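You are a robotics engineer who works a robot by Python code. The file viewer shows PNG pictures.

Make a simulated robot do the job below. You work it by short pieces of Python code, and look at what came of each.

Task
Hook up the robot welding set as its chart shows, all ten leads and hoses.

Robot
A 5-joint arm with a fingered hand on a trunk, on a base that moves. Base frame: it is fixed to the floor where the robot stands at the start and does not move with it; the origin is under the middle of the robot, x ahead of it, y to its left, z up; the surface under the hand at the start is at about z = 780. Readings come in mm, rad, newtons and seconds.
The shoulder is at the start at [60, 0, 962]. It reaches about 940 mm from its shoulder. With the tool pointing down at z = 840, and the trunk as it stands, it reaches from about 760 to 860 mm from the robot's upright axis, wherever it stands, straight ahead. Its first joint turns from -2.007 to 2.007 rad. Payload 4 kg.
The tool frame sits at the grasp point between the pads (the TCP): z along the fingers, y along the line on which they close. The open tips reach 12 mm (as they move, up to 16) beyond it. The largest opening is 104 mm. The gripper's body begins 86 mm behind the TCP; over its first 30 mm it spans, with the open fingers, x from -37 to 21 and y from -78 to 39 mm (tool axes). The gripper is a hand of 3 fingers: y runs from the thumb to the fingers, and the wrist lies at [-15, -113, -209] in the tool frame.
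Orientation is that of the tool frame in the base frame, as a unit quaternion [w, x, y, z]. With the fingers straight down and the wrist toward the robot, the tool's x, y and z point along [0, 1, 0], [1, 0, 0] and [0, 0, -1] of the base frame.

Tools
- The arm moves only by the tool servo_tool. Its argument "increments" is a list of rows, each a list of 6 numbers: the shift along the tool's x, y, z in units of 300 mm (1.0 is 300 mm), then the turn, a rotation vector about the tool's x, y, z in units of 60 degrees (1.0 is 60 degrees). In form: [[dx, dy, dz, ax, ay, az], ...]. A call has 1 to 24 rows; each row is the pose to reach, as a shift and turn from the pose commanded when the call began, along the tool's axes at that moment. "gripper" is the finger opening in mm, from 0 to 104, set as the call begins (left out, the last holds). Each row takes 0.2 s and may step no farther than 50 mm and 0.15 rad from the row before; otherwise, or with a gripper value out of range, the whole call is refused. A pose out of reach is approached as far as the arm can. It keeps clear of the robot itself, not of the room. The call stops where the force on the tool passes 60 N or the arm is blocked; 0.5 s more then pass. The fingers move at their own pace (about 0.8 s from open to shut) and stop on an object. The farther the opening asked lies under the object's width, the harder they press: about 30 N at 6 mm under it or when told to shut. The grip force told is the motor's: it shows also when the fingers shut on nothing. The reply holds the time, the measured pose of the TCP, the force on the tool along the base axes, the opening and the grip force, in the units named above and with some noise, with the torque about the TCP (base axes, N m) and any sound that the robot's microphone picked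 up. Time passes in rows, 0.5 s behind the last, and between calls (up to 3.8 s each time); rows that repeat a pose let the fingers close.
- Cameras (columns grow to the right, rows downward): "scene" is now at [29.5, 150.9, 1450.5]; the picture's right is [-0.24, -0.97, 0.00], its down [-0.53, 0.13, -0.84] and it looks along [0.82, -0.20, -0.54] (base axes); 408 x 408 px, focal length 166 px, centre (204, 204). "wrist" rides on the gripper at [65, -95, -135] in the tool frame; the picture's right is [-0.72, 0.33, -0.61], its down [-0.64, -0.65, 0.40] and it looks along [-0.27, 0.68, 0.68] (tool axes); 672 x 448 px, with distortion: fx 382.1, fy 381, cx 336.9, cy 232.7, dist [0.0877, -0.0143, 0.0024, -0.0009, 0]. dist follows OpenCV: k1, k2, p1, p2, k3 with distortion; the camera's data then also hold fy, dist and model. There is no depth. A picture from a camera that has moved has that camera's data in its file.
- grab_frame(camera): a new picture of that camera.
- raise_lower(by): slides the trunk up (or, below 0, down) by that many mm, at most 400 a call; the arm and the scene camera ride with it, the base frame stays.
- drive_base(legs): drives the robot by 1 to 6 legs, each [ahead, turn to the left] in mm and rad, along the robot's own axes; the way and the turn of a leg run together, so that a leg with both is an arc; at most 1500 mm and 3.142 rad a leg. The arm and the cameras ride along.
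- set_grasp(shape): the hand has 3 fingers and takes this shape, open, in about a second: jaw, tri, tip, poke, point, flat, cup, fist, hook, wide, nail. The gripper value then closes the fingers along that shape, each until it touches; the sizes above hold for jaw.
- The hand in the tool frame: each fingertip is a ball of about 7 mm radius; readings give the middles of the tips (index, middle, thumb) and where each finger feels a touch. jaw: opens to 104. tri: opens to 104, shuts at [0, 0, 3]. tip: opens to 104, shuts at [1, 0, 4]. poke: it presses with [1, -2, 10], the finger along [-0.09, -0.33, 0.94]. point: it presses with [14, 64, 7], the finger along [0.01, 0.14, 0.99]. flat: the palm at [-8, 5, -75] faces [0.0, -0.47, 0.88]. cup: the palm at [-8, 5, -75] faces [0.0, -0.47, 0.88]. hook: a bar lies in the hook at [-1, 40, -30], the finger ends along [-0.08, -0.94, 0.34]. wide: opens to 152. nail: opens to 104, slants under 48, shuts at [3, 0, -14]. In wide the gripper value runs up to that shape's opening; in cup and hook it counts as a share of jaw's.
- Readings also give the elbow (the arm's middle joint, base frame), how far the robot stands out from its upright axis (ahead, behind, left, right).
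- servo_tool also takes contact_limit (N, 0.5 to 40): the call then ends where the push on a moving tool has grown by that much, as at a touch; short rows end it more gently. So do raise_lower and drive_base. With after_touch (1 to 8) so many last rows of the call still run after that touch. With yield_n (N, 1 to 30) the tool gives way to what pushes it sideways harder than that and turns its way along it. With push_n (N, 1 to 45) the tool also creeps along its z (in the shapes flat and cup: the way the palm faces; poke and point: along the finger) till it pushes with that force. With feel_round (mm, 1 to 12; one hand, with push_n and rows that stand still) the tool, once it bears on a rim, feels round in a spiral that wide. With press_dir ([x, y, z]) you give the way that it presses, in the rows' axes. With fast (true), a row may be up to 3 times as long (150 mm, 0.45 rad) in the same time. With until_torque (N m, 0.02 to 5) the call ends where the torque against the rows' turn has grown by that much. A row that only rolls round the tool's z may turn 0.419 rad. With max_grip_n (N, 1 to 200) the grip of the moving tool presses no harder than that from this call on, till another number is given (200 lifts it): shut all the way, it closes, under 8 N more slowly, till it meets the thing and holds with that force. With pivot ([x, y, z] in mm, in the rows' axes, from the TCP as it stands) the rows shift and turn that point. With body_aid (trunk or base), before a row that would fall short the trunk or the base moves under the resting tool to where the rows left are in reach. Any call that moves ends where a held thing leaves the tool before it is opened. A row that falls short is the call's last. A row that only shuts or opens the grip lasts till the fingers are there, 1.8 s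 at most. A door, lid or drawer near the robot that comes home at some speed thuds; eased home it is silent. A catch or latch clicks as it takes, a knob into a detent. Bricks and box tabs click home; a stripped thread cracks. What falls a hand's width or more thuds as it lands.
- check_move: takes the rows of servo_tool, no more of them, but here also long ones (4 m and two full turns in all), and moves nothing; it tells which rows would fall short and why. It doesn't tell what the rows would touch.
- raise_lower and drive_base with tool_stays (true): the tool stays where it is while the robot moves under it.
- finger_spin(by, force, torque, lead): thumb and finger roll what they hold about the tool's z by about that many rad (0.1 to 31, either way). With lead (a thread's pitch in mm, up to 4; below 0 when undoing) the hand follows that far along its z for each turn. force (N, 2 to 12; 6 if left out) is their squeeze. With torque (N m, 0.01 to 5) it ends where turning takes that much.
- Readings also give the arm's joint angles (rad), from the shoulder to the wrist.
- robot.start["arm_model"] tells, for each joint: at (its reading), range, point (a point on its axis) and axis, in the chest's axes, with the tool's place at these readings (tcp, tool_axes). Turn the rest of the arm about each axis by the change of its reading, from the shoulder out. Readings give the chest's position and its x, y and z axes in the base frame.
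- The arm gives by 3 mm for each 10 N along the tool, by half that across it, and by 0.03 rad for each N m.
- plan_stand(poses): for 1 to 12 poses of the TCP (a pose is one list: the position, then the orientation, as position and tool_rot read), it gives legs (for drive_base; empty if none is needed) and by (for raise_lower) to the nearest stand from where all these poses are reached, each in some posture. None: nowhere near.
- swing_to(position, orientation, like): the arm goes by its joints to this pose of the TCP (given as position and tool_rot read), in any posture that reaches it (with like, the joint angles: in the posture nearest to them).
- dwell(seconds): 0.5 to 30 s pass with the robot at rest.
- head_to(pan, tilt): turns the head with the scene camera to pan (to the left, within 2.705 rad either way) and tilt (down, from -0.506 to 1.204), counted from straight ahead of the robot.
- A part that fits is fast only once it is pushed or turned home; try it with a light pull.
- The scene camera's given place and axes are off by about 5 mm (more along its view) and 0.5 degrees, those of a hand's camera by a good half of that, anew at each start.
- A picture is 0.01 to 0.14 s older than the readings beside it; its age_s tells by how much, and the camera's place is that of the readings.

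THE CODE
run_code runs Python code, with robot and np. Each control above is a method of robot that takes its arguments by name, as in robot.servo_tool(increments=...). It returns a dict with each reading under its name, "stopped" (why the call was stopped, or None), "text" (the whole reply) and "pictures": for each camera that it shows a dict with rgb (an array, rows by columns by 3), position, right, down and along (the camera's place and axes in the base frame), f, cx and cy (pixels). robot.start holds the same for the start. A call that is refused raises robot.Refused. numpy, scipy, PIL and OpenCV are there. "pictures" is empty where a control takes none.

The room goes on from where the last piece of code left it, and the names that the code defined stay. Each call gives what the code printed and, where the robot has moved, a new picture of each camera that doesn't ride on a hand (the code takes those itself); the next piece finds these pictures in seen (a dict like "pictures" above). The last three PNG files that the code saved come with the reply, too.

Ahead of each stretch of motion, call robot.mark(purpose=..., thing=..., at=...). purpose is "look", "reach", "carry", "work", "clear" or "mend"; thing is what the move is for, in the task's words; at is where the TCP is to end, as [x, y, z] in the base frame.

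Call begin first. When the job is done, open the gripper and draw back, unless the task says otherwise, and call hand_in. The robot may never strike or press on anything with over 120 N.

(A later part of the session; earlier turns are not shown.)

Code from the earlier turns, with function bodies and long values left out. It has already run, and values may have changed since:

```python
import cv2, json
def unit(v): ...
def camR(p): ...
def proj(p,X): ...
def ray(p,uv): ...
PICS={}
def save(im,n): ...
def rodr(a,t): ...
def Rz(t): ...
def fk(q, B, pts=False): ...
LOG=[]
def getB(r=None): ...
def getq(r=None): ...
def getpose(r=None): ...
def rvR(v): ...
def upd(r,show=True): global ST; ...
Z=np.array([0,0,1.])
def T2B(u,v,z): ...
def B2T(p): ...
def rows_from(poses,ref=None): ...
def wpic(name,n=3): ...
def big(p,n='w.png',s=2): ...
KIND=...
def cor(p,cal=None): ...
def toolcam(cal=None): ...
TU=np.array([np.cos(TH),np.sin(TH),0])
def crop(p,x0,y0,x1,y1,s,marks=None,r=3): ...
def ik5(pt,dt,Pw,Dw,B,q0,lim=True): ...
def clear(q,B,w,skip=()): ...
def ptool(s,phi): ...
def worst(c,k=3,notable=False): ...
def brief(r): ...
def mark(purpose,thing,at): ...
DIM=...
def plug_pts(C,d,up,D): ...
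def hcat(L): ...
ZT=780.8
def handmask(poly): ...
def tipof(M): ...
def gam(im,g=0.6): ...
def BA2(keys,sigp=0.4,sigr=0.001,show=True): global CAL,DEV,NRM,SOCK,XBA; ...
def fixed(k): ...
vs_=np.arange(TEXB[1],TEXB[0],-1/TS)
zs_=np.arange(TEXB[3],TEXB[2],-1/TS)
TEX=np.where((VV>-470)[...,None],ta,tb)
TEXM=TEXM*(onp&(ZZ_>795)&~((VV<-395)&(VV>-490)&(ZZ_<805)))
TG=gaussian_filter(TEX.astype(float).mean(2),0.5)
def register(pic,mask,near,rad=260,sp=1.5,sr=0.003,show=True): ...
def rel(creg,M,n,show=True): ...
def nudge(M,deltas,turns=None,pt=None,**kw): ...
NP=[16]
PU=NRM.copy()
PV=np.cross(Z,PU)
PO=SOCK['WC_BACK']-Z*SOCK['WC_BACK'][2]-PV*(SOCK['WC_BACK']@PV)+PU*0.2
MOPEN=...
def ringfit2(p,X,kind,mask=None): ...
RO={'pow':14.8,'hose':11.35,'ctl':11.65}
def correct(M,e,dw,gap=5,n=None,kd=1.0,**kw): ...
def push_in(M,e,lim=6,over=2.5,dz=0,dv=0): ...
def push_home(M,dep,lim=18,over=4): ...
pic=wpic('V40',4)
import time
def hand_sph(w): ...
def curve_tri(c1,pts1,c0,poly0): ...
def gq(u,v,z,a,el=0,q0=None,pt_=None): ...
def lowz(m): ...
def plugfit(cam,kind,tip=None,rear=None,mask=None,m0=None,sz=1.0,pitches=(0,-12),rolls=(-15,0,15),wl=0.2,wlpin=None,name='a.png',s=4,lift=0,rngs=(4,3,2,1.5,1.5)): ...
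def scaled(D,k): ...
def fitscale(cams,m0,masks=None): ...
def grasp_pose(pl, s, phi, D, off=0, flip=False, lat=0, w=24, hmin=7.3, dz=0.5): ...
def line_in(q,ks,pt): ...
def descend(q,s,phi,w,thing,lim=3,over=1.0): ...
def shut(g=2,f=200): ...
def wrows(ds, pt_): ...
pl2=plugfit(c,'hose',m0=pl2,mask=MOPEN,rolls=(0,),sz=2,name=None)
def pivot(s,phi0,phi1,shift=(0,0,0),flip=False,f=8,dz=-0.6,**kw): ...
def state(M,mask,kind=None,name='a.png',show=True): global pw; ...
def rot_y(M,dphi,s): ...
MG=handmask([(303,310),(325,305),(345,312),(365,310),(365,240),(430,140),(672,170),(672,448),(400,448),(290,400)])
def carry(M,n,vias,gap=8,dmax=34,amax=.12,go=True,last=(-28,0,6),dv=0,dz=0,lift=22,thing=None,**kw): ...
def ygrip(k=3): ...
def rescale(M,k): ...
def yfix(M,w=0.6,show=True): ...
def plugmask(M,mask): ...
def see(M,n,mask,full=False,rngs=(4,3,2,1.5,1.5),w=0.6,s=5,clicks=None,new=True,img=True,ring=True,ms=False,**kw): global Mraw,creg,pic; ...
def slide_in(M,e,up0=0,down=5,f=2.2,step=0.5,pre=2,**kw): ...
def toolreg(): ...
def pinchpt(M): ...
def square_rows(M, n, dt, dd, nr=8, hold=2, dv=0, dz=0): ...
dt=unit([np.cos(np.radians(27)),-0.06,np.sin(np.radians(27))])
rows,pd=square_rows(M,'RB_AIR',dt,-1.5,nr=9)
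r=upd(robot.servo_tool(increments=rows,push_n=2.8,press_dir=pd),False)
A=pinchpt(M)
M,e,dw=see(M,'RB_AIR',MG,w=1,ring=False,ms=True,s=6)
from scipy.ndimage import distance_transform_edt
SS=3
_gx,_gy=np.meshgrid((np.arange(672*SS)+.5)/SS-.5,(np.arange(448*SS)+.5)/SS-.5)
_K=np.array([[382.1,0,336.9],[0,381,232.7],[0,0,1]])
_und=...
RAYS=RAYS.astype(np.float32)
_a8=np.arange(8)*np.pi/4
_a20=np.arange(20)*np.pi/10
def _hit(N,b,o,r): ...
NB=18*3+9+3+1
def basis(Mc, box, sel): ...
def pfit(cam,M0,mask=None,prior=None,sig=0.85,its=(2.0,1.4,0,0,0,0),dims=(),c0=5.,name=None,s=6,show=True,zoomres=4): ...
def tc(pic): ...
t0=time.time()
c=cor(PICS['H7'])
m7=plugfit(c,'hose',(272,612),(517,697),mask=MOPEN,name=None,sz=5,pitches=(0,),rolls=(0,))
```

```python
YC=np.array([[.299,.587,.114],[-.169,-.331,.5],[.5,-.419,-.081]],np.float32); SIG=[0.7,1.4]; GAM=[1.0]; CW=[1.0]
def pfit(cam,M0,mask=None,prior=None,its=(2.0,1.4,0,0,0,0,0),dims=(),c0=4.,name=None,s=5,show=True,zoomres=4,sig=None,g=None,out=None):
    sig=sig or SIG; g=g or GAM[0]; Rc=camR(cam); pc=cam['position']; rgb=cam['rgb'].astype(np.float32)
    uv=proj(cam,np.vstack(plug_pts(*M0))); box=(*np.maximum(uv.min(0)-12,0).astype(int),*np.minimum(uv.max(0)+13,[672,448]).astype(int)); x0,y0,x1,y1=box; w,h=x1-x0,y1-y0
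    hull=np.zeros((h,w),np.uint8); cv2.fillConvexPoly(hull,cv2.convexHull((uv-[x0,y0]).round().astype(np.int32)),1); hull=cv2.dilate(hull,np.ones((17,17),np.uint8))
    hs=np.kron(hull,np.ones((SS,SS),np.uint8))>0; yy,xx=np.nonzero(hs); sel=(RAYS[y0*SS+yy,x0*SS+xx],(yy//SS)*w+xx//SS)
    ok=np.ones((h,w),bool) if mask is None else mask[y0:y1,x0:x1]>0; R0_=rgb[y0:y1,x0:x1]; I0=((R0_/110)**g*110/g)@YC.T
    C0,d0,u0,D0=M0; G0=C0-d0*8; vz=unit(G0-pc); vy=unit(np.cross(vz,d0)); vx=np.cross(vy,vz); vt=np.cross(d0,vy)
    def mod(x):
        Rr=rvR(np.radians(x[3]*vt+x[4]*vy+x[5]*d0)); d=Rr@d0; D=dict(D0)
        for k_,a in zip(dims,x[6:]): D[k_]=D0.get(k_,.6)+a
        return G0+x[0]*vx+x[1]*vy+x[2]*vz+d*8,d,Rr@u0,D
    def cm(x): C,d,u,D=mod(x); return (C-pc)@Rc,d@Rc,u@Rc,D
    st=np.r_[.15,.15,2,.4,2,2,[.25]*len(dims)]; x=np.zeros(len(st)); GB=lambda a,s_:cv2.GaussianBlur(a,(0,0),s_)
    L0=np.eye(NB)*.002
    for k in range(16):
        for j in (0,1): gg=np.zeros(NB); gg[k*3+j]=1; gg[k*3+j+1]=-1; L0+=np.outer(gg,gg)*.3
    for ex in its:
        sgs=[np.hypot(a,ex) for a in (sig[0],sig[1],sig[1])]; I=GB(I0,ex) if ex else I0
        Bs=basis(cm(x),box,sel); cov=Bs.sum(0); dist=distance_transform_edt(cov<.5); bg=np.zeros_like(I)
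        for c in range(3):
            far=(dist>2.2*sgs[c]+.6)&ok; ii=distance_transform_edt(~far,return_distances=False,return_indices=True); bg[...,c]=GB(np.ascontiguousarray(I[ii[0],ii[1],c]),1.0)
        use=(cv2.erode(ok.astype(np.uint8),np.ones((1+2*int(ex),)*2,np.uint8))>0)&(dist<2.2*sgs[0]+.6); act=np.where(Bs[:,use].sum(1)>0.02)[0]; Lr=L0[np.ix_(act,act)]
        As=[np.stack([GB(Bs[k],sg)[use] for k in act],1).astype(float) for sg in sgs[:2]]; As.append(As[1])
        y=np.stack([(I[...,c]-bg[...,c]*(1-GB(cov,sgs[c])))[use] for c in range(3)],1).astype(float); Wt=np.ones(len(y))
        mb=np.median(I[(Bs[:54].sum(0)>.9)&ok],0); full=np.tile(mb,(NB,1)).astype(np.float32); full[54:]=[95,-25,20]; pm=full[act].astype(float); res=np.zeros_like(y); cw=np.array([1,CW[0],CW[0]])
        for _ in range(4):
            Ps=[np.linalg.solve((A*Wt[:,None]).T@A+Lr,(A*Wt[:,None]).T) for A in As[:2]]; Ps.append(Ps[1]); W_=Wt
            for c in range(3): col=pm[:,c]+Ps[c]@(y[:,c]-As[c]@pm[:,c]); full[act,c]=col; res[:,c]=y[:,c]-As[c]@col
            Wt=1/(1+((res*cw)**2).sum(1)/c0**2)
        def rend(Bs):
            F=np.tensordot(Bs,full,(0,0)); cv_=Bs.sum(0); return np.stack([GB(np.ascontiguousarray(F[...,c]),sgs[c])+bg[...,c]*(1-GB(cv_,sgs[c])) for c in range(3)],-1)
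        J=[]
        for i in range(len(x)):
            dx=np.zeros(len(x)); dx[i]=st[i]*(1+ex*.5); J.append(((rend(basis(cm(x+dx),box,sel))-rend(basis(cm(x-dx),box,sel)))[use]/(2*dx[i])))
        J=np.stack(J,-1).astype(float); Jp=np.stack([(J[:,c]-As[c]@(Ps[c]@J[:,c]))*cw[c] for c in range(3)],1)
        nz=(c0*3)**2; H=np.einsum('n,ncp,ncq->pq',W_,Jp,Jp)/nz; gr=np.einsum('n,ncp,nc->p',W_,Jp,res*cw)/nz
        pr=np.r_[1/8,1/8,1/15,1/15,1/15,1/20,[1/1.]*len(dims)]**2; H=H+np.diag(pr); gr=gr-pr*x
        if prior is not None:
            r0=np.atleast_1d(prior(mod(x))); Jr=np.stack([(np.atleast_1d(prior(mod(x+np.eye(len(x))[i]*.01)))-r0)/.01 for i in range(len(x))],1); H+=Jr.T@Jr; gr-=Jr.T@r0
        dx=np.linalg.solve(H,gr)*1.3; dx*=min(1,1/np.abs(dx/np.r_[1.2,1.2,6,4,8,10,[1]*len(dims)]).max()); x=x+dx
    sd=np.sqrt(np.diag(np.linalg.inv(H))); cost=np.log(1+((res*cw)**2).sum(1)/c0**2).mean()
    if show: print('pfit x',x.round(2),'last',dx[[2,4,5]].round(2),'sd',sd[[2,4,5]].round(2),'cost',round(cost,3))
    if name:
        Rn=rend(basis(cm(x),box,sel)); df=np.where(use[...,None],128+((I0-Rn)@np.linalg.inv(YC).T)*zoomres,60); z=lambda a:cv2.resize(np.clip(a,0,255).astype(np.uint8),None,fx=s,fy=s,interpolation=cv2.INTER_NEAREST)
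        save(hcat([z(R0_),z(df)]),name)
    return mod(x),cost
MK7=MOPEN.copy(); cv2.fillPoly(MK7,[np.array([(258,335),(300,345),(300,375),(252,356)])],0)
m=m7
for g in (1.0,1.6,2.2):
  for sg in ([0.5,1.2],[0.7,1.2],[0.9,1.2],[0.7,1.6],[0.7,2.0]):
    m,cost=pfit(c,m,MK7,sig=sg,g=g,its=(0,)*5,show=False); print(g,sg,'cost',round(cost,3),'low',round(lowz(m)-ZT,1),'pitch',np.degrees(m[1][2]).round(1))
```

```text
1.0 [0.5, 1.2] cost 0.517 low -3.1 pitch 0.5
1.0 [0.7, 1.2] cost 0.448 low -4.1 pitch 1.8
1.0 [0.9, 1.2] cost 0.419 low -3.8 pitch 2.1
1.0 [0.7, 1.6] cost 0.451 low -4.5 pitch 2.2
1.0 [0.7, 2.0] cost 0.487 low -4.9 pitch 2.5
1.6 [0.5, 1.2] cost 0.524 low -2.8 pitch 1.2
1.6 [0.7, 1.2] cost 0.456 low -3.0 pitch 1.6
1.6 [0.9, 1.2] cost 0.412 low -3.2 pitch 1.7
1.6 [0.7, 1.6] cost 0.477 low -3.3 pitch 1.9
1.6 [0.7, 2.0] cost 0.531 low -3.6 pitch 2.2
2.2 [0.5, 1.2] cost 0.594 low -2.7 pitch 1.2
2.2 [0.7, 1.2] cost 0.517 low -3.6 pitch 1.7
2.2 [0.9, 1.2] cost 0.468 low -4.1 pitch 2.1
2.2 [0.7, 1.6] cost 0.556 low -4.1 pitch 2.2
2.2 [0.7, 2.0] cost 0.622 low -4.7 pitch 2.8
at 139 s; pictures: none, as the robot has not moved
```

```python
GAM[0]=1.35; SIG[:]=[0.95,1.3]
ontab=lambda sz=0.1,sp=0.1:(lambda m:np.array([((m[0]-m[1]*18)[2]-ZT-m[3]['W']/2)/sz,np.degrees(m[1][2])/sp]))
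dn=('W','L','Lt','Wr','Dp','Lp','ch')
cr7=register(PICS['H7'],MOPEN,SOCK['WF_AIR'],rad=200)
for cam,mk_ in ((cr7,MK7),(c,MK7)):
    m=plugfit(cam,'hose',m0=m7,mask=MOPEN,name=None,rolls=(0,))
    for k in range(2): m,cost=pfit(cam,m,mk_,prior=ontab(.05,3),dims=dn,its=(1.,0,0,0,0,0),name='a.png',s=4)
    print({k:round(float(v),2) for k,v in m[3].items()},'pitch',np.degrees(m[1][2]).round(1))
for n in ('H8','H9'):
    cam=cor(PICS[n]); m=plugfit(cam,'hose',m0=pl2,mask=MOPEN,name=None,rolls=(0,))
    for k in range(2): m,cost=pfit(cam,m,MG,prior=ontab(.05,3),dims=('W','L','Dp','Lp','ch'),its=(1.,0,0,0,0,0),name='b.png',s=4)
    print({k:round(float(v),2) for k,v in m[3].items()},'pitch',np.degrees(m[1][2]).round(1))
```

```text
reg [-0.6 -1.  -0.6] [-0.12 -0.11 -0.09] sd [0.1 0.  0.1] 7240 2.1
plug mid [ 751.1 -458.   786.6] low -1.9 ang 54.6 pitch -1.2 roll 0 err 0.15 scores [284]
pfit x [-0.17 -0.06 -1.95 -0.02  1.64  0.79 -0.18 -0.49 -0.18 -0.67  0.25 -0.24 -0.29] last [-0.01  0.13 -0.06] sd [0.17 0.95 0.43] cost 0.393
pfit x [ 0.01 -0.   -0.04 -0.    0.22  0.03  0.    0.01 -0.09  0.02  0.02 -0.02  0.04] last [ 0.03 -0.16 -0.02] sd [0.16 0.84 0.43] cost 0.392
{'W': 14.33, 'L': 35.72, 'Lt': 10.14, 'Wr': 8.45, 'Dp': 6.67, 'Lp': 15.04, 'ch': 0.35} pitch 0.5
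plug mid [ 751.7 -457.1  787.4] low -1.1 ang 54.6 pitch -1.1 roll 0 err 0.15 scores [285]
pfit x [-0.15 -0.06 -1.09 -0.02  1.46  0.82 -0.12 -0.33 -0.19 -0.59  0.28 -0.14 -0.27] last [ 0.03 -0.14 -0.04] sd [0.17 0.94 0.43] cost 0.39
pfit x [ 0.02 -0.   -0.05 -0.    0.28  0.03  0.   -0.   -0.04 -0.03  0.   -0.    0.05] last [-0.02  0.12  0.  ] sd [0.18 1.   0.43] cost 0.392
{'W': 14.38, 'L': 35.87, 'Lt': 10.16, 'Wr': 8.48, 'Dp': 6.68, 'Lp': 15.16, 'ch': 0.39} pitch 0.5
plug mid [ 750.8 -456.8  787.4] low -0.7 ang 55.1 pitch -0.0 roll 1 err 0.11 scores [259]
pfit x [ 0.04  0.06 -0.84 -0.07  2.26 -0.69 -0.4  -0.58  0.18 -0.1   0.06] last [-0.01  0.09 -0.05] sd [0.21 1.24 0.51] cost 0.543
pfit x [ 0.02 -0.   -0.02 -0.01  0.15  0.   -0.01 -0.36  0.01 -0.02  0.  ] last [-0.07  0.41 -0.01] sd [0.21 1.2  0.51] cost 0.542
{'W': 14.09, 'L': 35.27, 'Lt': 10.4, 'Wr': 9.1, 'Dp': 6.59, 'Lp': 15.19, 'ch': 0.66} pitch 2.1
plug mid [ 751.7 -457.4  788.3] low 0.1 ang 55.4 pitch 0.4 roll 0 err 0.14 scores [263]
pfit x [ 0.01  0.08  0.1   0.07  2.11 -1.14 -0.3   0.3   0.16  0.04 -0.01] last [ 0.01 -0.07  0.03] sd [0.23 1.35 0.52] cost 0.659
pfit x [-0.05  0.01  0.09  0.   -0.45 -0.1  -0.01  0.13 -0.07  0.06 -0.01] last [ 0.02 -0.04 -0.07] sd [0.23 1.33 0.52] cost 0.659
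{'W': 14.19, 'L': 36.63, 'Lt': 10.4, 'Wr': 9.1, 'Dp': 6.49, 'Lp': 15.4, 'ch': 0.58} pitch 1.9
at 139 s; pictures: a.png, b.png
```

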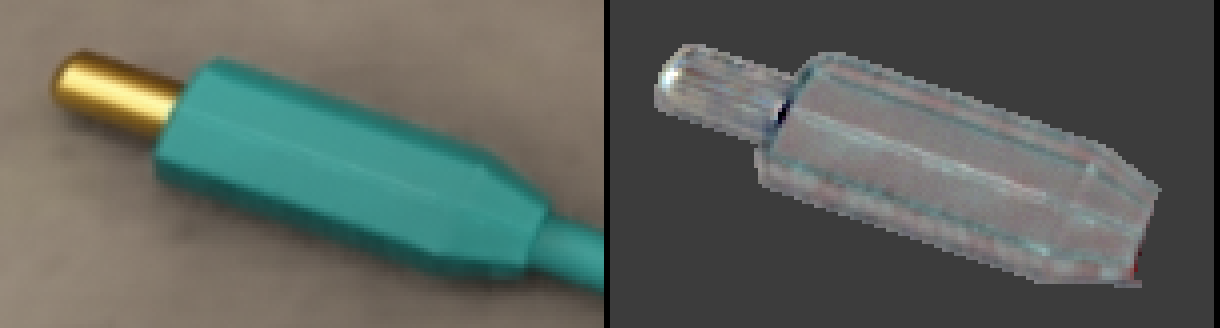

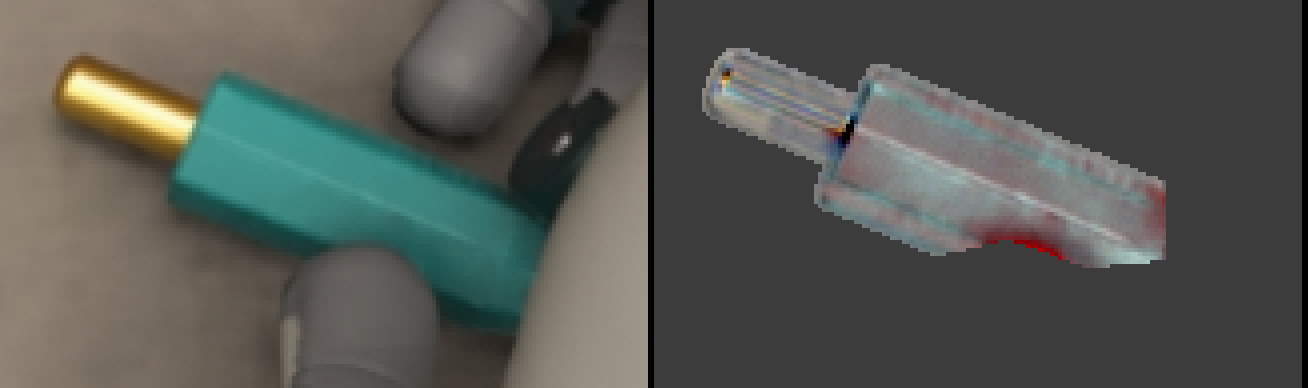

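```python
DIM['hose']={'W':14.22,'L':35.8,'Lt':10.15,'Wr':8.45,'Dp':6.55,'Lp':15.15,'ch':.5}
print([k for k in PICS if k[0] in 'GV'])
MG=handmask([(298,318),(308,298),(325,292),(345,298),(356,314),(366,312),(372,290),(372,240),(430,140),(672,170),(672,448),(400,448),(290,400)])
def ginfo(pic,M):
    T=np.array(pic['read']['fingertips']); G=(T[0]+T[2])/2; A=M[0]-M[1]*((M[0]-G)@M[1]); t=pic['read'].get('touch')
    tm=(np.array(t[0])+np.array(t[2]))/2 if t and t[0] is not None and t[2] is not None else np.zeros(3)
    print('   A',A.round(1),'tips',G.round(1),'touch',tm.round(1),'D',round((M[0]-G)@M[1],1),'phi',round(np.degrees(np.arcsin(M[1][2])),1),'yaw',round(np.degrees(M[1]@unit(T[0]-T[2])),1),'tip',tipof(M).round(1))
def mk0(phi,dy,s=1,D=26,A=(1.5,-1,-10.5),roll=0,kind='hose'):
    pt,up=ptool(s,phi); d=unit(pt+[0,dy,0]); return (np.array(A)+d*D,d,rodr(d,np.radians(roll))@up,DIM[kind])
RES={}
for n,m0 in (('G25',mk0(30,-.04,A=(1.7,-.7,-12))),('G26',mk0(30,-.04,A=(1.7,-.7,-12))),('V27',mk0(17,-.02,roll=-8)),('V28',mk0(16,-.03,roll=-8)),('V29',mk0(7,-.1,roll=-8,D=24.5)),('V31',mk0(9,-.06,roll=-8,D=24.5))):
    if n not in PICS: continue
    p_=PICS[n]; m=m0
    for its in ((3,2.5,2,1.4,0,0),(0,0,0,0)): m,cost=pfit(tc(p_),m,MG,its=its,show=its[0]==0,name='a.png',s=4)
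    print(n); ginfo(p_,m); RES[n]=m
    if n[0]=='V':
        cr_=register(p_,plugmask(m,MG),SOCK['RB_AIR'],rad=150,show=False); rel(cr_,m,'RB_AIR')
```

```text
['V23', 'V24', 'V25', 'V40', 'G26', 'V27', 'V28', 'V29', 'V30', 'V31']
pfit x [-0.04 -0.   -0.28  0.1  -0.12  0.08] last [ 0.04 -0.03 -0.03] sd [0.65 0.65 0.47] cost 0.537
G26
   A [  1.6  -0.3 -11.4] tips [  3.2  -1.1 -14.4] touch [  2.6  -0.6 -11.6] D 25.9 phi 28.4 yaw -1.7 tip [37.6 -2.9  8.1]
pfit x [ 0.08  0.    0.1  -0.    1.32  0.06] last [0.   0.33 0.02] sd [0.6  1.92 0.54] cost 0.607
V27
   A [  1.7  -1.3 -11.2] tips [  2.5  -1.5 -13.8] touch [  1.   -1.  -10.2] D 25.7 phi 16.7 yaw 2.3 tip [40.8 -1.7  0.6]
   tip(depth,left,up) [-8.7 -6.1  4.8] dir [-8.7 10.2]
pfit x [-0.28 -0.01 -0.04  0.08 -3.    0.1 ] last [ 0.01 -0.56  0.03] sd [0.51 1.12 0.54] cost 0.608
V28
   A [ 1.6 -0.8 -9.7] tips [  2.6  -1.7 -13.8] touch [  1.7  -1.4 -10.9] D 25.5 phi 14.1 yaw 0.9 tip [41.  -2.4  0.2]
   tip(depth,left,up) [-3.1 -0.5  2. ] dir [-4.5  8.9]
pfit x [-0.1  -0.    0.1   0.03 -0.71  0.02] last [ 0.02 -0.2   0.02] sd [0.58 0.56 0.55] cost 0.558
V29
   A [ 2.3 -1.2 -9.8] tips [  2.7  -1.6 -14. ] touch [ 0.8 -1.8 -9.9] D 25.5 phi 6.3 yaw 2.6 tip [42.5 -4.6 -5.4]
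   tip(depth,left,up) [-1.5 -0.2  3.2] dir [-6.3 16.6]
pfit x [-0.02 -0.   -0.07  0.   -0.35  0.02] last [ 0.02  0.01 -0.  ] sd [0.49 0.74 0.47] cost 0.578
V31
   A [  1.9  -1.4 -10.8] tips [  2.6  -0.9 -14. ] touch [  2.2  -0.6 -10. ] D 25.1 phi 12.4 yaw 6.4 tip [41.2 -3.1 -2.2]
   tip(depth,left,up) [-2.  -5.2  8.4] dir [-8.5 11.5]
at 139 s; pictures: a.png
```

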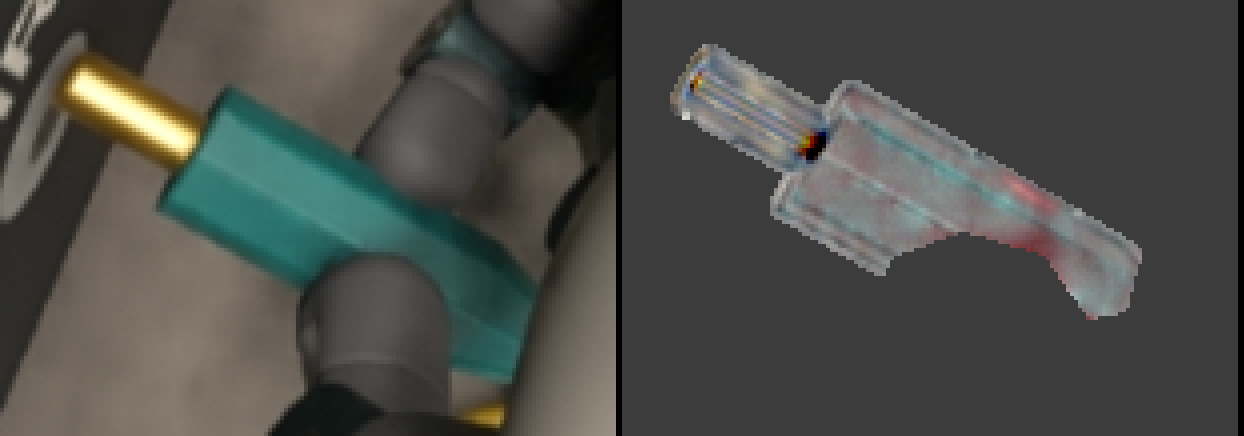

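```python
FACE=1.2
def gprior(sd=0.5):
    yt,ys=ygrip(); yg=np.mean([yt+.1]+ys); T=np.array(LOG[-1]['fingertips']); G=(T[0]+T[2])/2
    return lambda m:np.array([((m[0]-m[1]*((m[0]-G)@m[1]))[1]-yg)/sd])
def hfit(pic,M,mask,wide=True,name='a.png',prior=None,s=4):
    M=M[:3]+(DIM[[k for k in DIM if abs(DIM[k]['W']-M[3]['W'])<.9][0]],); pr=prior or gprior()
    if wide: M,cost=pfit(tc(pic),M,mask,prior=pr,its=(3,2.5,2,1.4,1,0),show=False)
    M,cost=pfit(tc(pic),M,mask,prior=pr,its=(0,)*6,name=name,s=s); ginfo(pic,M); return M
def see(M,n,mask,full=False,wide=True,new=True,img=True,s=4,box=None):
    global pic,creg
    if new: NP[0]+=1; pic=wpic('V%d'%NP[0],6)
    if full: big(pic)
    M=hfit(pic,M,mask,wide,name='a.png' if img else None,s=s); mh=plugmask(M,mask)
    cr=register(pic,mh,SOCK[n],rad=150); X=ringfit2(cr,SOCK[n],KIND[n],mh)
    if X is not None:
        sh=SOCK[n]-X; print('   ring shift',(-sh@PV).round(2),(-sh[2]).round(2))
        if np.linalg.norm(sh)<1.2: v=unit(X-cr['position']); sh-=v*(sh@v); cr=dict(cr,position=cr['position']+sh)
    p,R,e=rel(cr,M,n); creg=cr; d=R@M[1]; return M,e,np.degrees([d@PV,d[2]])
M,e,dw=see(RES['V31'],'RB_AIR',MG,img=False,wide=False)
def correct(M,e,dw,gap=3.5,n=None,kd=1.0,dv=0,dz=0,back=0,**kw):
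    dl=np.array([-gap-e[0],dv-e[1],dz-e[2]]); tu=-np.array(dw)*kd; n=n or int(max(2,np.ceil(np.abs(tu).max()/4)+1,np.ceil(np.linalg.norm(dl)/6)+1))
    f=np.sin(np.linspace(0,np.pi/2,n+1)[1:]); B=getB(); q=getq(); p0,R0=fk(q,B); pt=tipof(M); t0=p0+R0@pt; d0=R0@M[1]; out=[]
    if back: f=np.r_[0,f]
    for x in f:
        d=rodr(np.cross(PU,Z),np.radians(tu[1]*x))@Rz(np.radians(tu[0]*x))@d0
        q,er=ik5(pt,M[1],t0+PU*(dl[0]*(x**2 if dl[0]>0 else x)-back*(1-x))+PV*dl[1]*x+Z*dl[2]*x,d,B,q); out.append(fk(q,B))
    r=upd(robot.servo_tool(increments=rows_from(out,(p0,R0)),**kw),False); brief(r); print('   ',worst(clear(getq(),getB(),14),2)); return r
mark('mend','teal plug into robot box AIR',getpose()[0]-Z*8)
correct(M,e,dw,gap=3.5,kd=.42,back=2.5)
M,e,dw=see(M,'RB_AIR',MG)
```

```text
pfit x [ 0.05  0.01  0.61 -0.01  0.4  -0.01] last [0.01 0.02 0.  ] sd [0.46 0.77 0.5 ] cost 0.518
   A [  1.8  -1.  -10.2] tips [  2.6  -0.9 -14. ] touch [  2.2  -0.6 -10. ] D 25.1 phi 12.0 yaw 6.1 tip [41.1 -2.9 -1.8]
reg [ 1.  -2.6  0. ] [-0.62 -0.43 -0.15] sd [0.  0.  0.1] 5193 4.4
   ring shift 0.48 0.81
   tip(depth,left,up) [-2.2 -5.6  9. ] dir [-8.4 12.3]
t 140.2 stop None T [ 841.7 -637.2  817.8] F [-0.9  0.4 -0.5] w 6.0 ff 13.0 q [0.356 1.237 1.58  0.051 1.422] cz 1289.5
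    fingertips: [[3.8, 10.1, -12.6], [-9.3, -2.0, -58.8], [1.4, -13.4, -14.9]]
    touch: [[2.6, 5.8, -10.6], -, [1.3, -8.2, -9.0]]
    [('RB', 8.2, 54), ('table', 32.6, 2)]
pfit x [-0.15 -0.01  0.21 -0.02 -1.31  0.18] last [ 0.05 -0.15  0.04] sd [0.49 0.66 0.49] cost 0.844
   A [ 2.  -0.6 -9. ] tips [  2.6  -1.7 -13.8] touch [ 2.  -1.2 -9.8] D 25.3 phi 7.1 yaw 5.3 tip [42.2 -1.5 -4. ]
reg [-1.3 -1.2 -1.2] [0.42 2.24 0.79] sd [0.  0.  0.1] 5365 12.3
   ring shift 0.19 0.21
   tip(depth,left,up) [-4.8 -0.5  0.1] dir [-8.1  8. ]
at 140 s; pictures: scene, a.png
```

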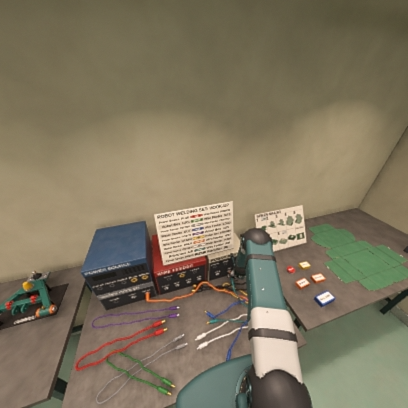

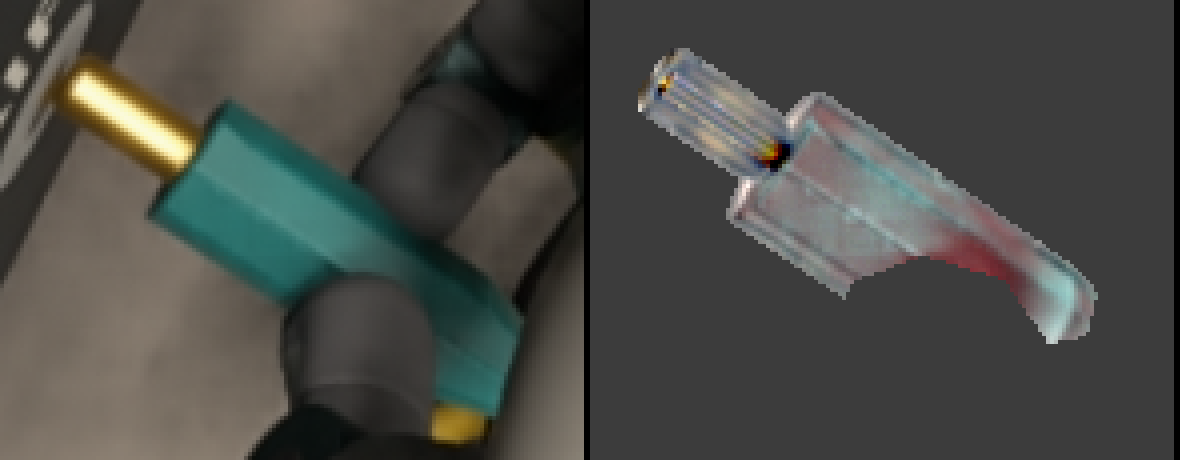

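```python
big(pic); print(TG.shape,vs_[[0,1,-1]],zs_[[0,1,-1]],PO,PU,PV)
save(cv2.resize((TEX*(TEXM[...,None]>0)).astype(np.uint8),None,fx=1400/TEX.shape[1],fy=1400/TEX.shape[1],interpolation=cv2.INTER_AREA),'b.png')
print({n:np.round([(SOCK[n]-PO)@PU,(SOCK[n]-PO)@PV,SOCK[n][2]],1).tolist() for n in SOCK})
```

```text
(700, 1720) [ 100.    99.5 -759.5] [1130.  1129.5  780.5] [848.099 240.395   0.   ] [0.962 0.273 0.   ] [-0.273  0.962  0.   ]
{'PS_COOLER': [0.3, 60.1, 983.3], 'PS_FEEDER': [0.3, 4.8, 983.3], 'PS_ROBOT': [0.3, -50.5, 983.3], 'PS_PLUS': [0.3, -100.8, 983.3], 'PS_MINUS': [0.3, -154.0, 983.3], 'WC_PUMP': [-0.2, 25.3, 837.4], 'WC_OUT': [-0.2, -65.5, 837.4], 'WC_BACK': [-0.2, -140.8, 837.4], 'WF_CONTROL': [0.1, -271.1, 912.9], 'WF_POWER': [0.1, -346.8, 912.9], 'WF_CRASH': [0.1, -422.6, 912.9], 'WF_COLD': [0.1, -245.7, 832.2], 'WF_HOT': [0.1, -311.4, 832.2], 'WF_GAS': [0.1, -382.0, 832.2], 'WF_AIR': [0.1, -447.8, 832.2], 'RB_SENSOR': [-0.1, -548.6, 912.9], 'RB_BUS': [-0.1, -618.5, 912.9], 'RB_JIG': [-0.1, -698.2, 912.9], 'RB_GAS': [-0.1, -568.1, 832.2], 'RB_AIR': [-0.1, -648.8, 832.2]}
at 140 s; pictures: w.png, b.png
```

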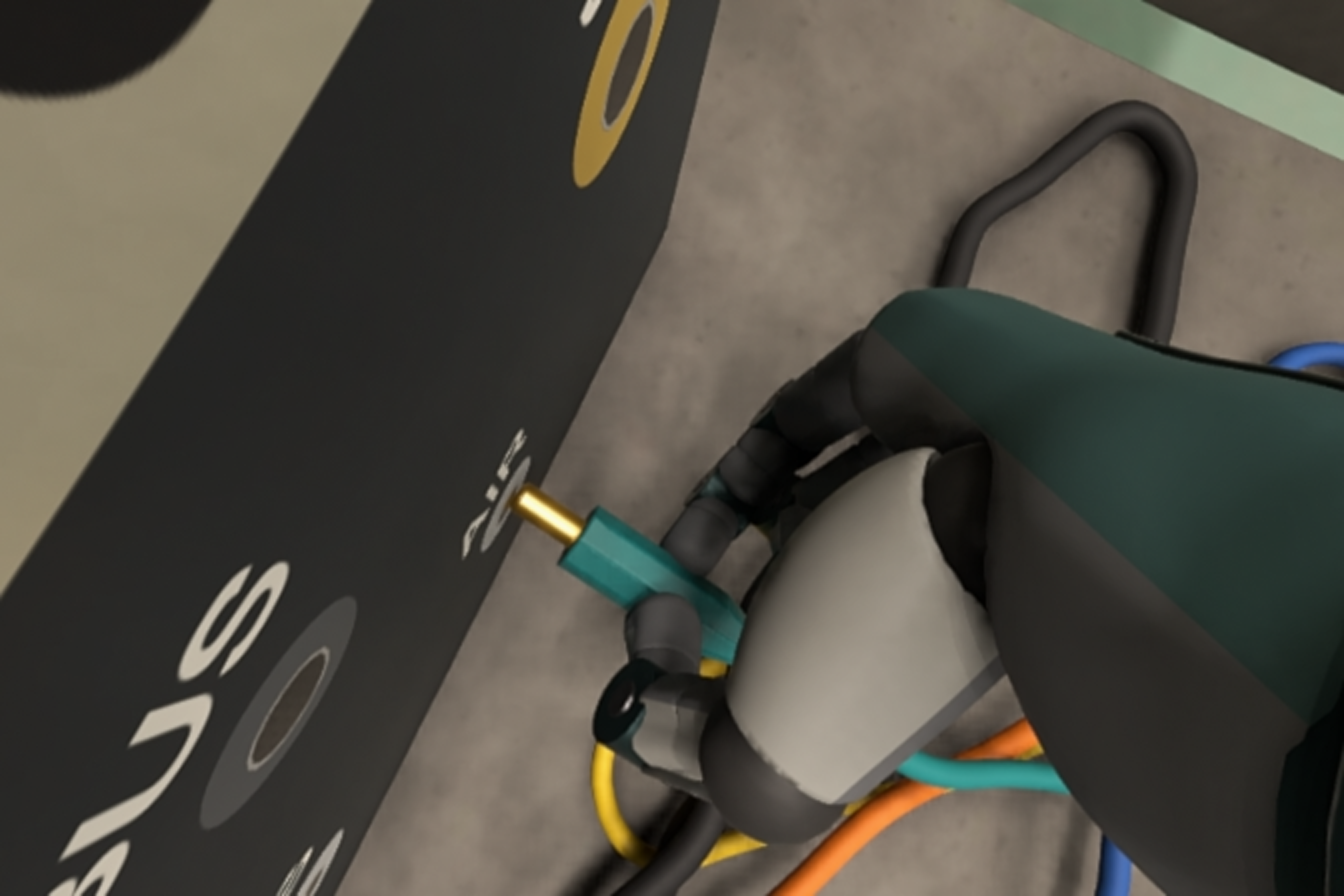

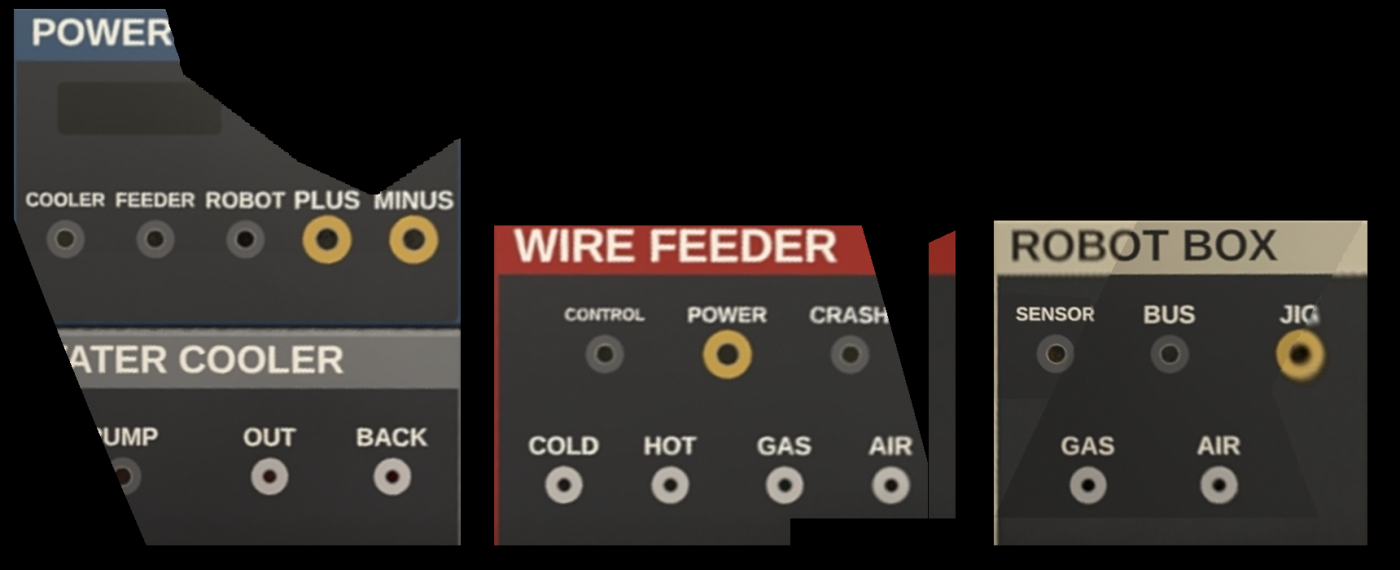

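```python
RH={'hose':4.1,'ctl':4.9,'pow':6.6}; ZOFF=[-0.55]
def ringfit3(cam,n,mask,name=None,c0=6.,wide=(2.5,1.2,0,0)):
    kind=KIND[n]; X=SOCK[n]; Rc=camR(cam); a=np.linspace(0,6.28,32); uv=proj(cam,X+(RO[kind]+3)*(np.cos(a)[:,None]*PV+np.sin(a)[:,None]*Z))
    x0,y0=np.maximum(uv.min(0)-12,0).astype(int); x1,y1=np.minimum(uv.max(0)+13,[672,448]).astype(int); w,h=x1-x0,y1-y0
    r=RAYS[y0*SS:y1*SS,x0*SS:x1*SS].astype(float)@Rc.T; ru,rv_,rz=r@PU,r@PV,r[...,2]; I0=cam['rgb'][y0:y1,x0:x1].astype(np.float32)@YC[0]; g=GAM[0]; I0=(I0/110)**g*110/g
    vz=unit(X-cam['position']); e1=unit(np.cross(vz,Z+PU*.3)); e2=np.cross(vz,e1); ok=mask[y0:y1,x0:x1]>0
    def maps(x):
        o=cam['position']+x[0]*e1+x[1]*e2-X; t=-(o@PU)/ru; A=o@PV+t*rv_; Bz=o[2]+t*rz; rr=np.hypot(A,Bz); dn=lambda m:m.astype(np.float32).reshape(h,SS,w,SS).mean((1,3))
        return dn((rr<RO[kind]+x[2])&(t>0)),dn((rr<RH[kind])&(t>0)),dn((rr<RO[kind]+14)&(Bz<RO[kind]+2.5)&(Bz>-RO[kind]-16)&(t>0))
    x=np.zeros(3)
    for ex in wide:
        sg=np.hypot(SIG[0],ex); GB=lambda m:cv2.GaussianBlur(m,(0,0),sg); I=cv2.GaussianBlur(I0,(0,0),ex) if ex else I0
        for it in range(2):
            m1,m2,m3=maps(x); use=(cv2.erode(ok.astype(np.uint8),np.ones((1+2*int(ex),)*2,np.uint8))>0)&(GB(m3)>.93)&(distance_transform_edt(m1<.5)<3+2*ex); yy,xx=np.nonzero(use)
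            if use.sum()<40: return None
            b1=GB(m1)[use]; A=np.stack([np.ones(len(yy)),b1,GB(m2)[use],b1*(xx-w/2)/w,b1*(yy-h/2)/h],1); y=I[use]; Wt=np.ones(len(y))
            for _ in range(4): col=np.linalg.solve((A*Wt[:,None]).T@A+np.diag([0,0,.01,.5,.5]),(A*Wt[:,None]).T@y); res=y-A@col; Wt=1/(1+(res/c0)**2)
            J=[]
            for i in range(3):
                dx=np.eye(3)[i]*.2; pa,pb=maps(x+dx),maps(x-dx); J.append((GB(pa[0]-pb[0])*col[1]+GB(pa[1]-pb[1])*col[2])[use]/.4)
            Aa=np.c_[np.stack(J,1),A]; H=(Aa*Wt[:,None]).T@Aa+np.diag([1,1,3e4 if ex else 300,0,0,.01,.5,.5]); gr=(Aa*Wt[:,None]).T@res; gr[2]-=x[2]*(3e4 if ex else 300); x=x+np.clip(np.linalg.solve(H,gr)[:3]*1.2,-1.5,1.5)
    if name:
        df=np.full((h,w),60.); df[use]=128+res*3; z=lambda a:cv2.resize(np.clip(a,0,255).astype(np.uint8),None,fx=5,fy=5,interpolation=cv2.INTER_NEAREST); save(hcat([z(cam['rgb'][y0:y1,x0:x1]),z(np.dstack([df]*3))]),name)
    sh=x[0]*e1+x[1]*e2; return dict(cam,position=cam['position']+sh),sh,x[2],np.median(np.abs(res))
def locate(pic,M,n,mask,name=None,show=True):
    mh=plugmask(M,mask); c=cor(pic); c=dict(c,position=c['position']+OFFS); o=ringfit3(c,n,mh,name=name)
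    if o is None: print('no ring'); return c
    cr,sh,dr,rs=o; vz=unit(SOCK[n]-c['position']); t=cr['position']-cor(pic)['position']; k=(ZOFF[0]-t[2])*vz[2]; cr=dict(cr,position=cr['position']+vz*k)
    if show: print('   cam offset',B2T(cr['position']-cor(pic)['position']).round(1),'dr',round(dr,2),'res',round(rs,1),'ray',np.round([vz@PU,vz@PV,vz[2]],2))
    return cr
OFFS=T2B(.8,-1.6,-.55); RES['V32']=M
for n in ('V27','V28','V29','V31','V32'):
    cr_=locate(PICS[n],RES[n],'RB_AIR',MG,name='a.png'); rel(cr_,RES[n],'RB_AIR')
```

```text
cam offset [ 0.6 -1.9 -0.6] dr -0.08 res 4.8 ray [ 0.29 -0.05 -0.96]
   tip(depth,left,up) [-8.8 -6.3  4.7] dir [-8.5 10.2]
   cam offset [ 0.9 -2.4 -0.5] dr -0.04 res 5.7 ray [ 0.2  -0.06 -0.98]
   tip(depth,left,up) [-3.1 -0.6  1.6] dir [-4.4  8.9]
   cam offset [ 1.2 -1.7 -0.5] dr -0.03 res 3.9 ray [ 0.19 -0.07 -0.98]
   tip(depth,left,up) [-1.6 -0.4  3.2] dir [-6.2 16.7]
   cam offset [ 0.9 -2.9 -0.5] dr -0.11 res 4.5 ray [ 0.2  -0.04 -0.98]
   tip(depth,left,up) [-2.1 -5.5  8.9] dir [-8.4 11.6]
   cam offset [ 1.  -2.8 -0.5] dr -0.02 res 4.5 ray [ 0.2  -0.04 -0.98]
   tip(depth,left,up) [-2.1 -7.9  9.7] dir [-12.1  15.2]
at 140 s; pictures: a.png
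```

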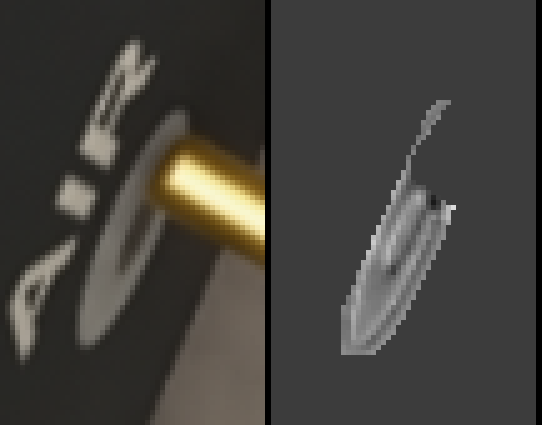

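```python
def see(M,n,mask,full=False,wide=True,new=True,img=True,s=4):
    global pic,creg,OFFS
    if new: NP[0]+=1; pic=wpic('V%d'%NP[0],6)
    if full: big(pic)
    M=hfit(pic,M,mask,wide,name='a.png' if img else None,s=s); creg=locate(pic,M,n,mask); OFFS=creg['position']-cor(pic)['position']
    p,R,e=rel(creg,M,n); d=R@M[1]; return M,e,np.degrees([d@PV,d[2]])
M,e,dw=see(M,'RB_AIR',MG,wide=False,img=False)
d=np.array([1,np.tan(np.radians(dw[0])),np.tan(np.radians(dw[1]))]); print('at face along the pin',e+d*(-FACE-e[0]))
```

```text
pfit x [-0.07 -0.    0.14  0.   -0.76  0.11] last [ 0.04 -0.09  0.06] sd [0.47 0.64 0.48] cost 0.846
   A [ 2.  -0.7 -9.1] tips [  2.6  -1.7 -13.8] touch [ 2.  -1.2 -9.8] D 25.3 phi 7.7 yaw 5.7 tip [42.  -1.2 -3.6]
   cam offset [ 1.9 -3.7 -0.5] dr 0.02 res 4.6 ray [ 0.13 -0.05 -0.99]
   tip(depth,left,up) [-1.7 -2.8  0.2] dir [-8.8  9.4]
at face along the pin [-1.2   -2.843  0.299]
at 140 s; pictures: none, as the robot has not moved
```

```python
mark('work','teal plug into robot box AIR',getpose()[0]+TU*15)
ds=[(-1,1.5,0),(-.8,3.,-.2),(.3,3.,-.2),(1.5,2.9,-.1),(2.7,2.8,0),(3.9,2.7,.1),(4.6,2.7,.1)]
nudge(M,ds,contact_limit=2.5)
M,e,dw=see(M,'RB_AIR',MG,wide=True); save(gam(crop(pic,220,200,400,340,6),.8),'b.png')
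```

```text
t 141.7 stop stopped in row 5: the force on the tool changed by as much as was asked; the commanded pose now lies on the row's line, as far along as the tool got T [ 841.3 -636.4  816.9] F [-1.1  0.3  0.1] w 6.0 ff 19.2 q [0.351 1.237 1.583 0.047 1.428] cz 1289.5
    fingertips: [[3.8, 10.1, -12.6], [-9.3, -2.0, -58.8], [1.4, -13.4, -14.9]]
    touch: [[2.5, 5.8, -10.3], -, [1.3, -7.6, -9.8]]
    stopped in row 5: the force on the tool changed by as much as was asked; the commanded pose now lies on the row's line, as far along as the tool got
pfit x [-0.32 -0.01  0.49 -0.01 -2.82  0.35] last [ 0.11 -0.45  0.02] sd [0.5  0.69 0.53] cost 0.82
   A [ 2.2 -0.3 -8.6] tips [  2.6  -1.7 -13.8] touch [  1.9  -0.9 -10. ] D 25.3 phi 5.7 yaw 3.6 tip [42.4 -2.2 -4.6]
   cam offset [ 2.  -3.1 -0.6] dr -0.08 res 4.4 ray [ 0.13 -0.05 -0.99]
   tip(depth,left,up) [-1.5 -0.1  0.2] dir [-8.2 12.3]
at 142 s; pictures: scene, a.png, b.png
```

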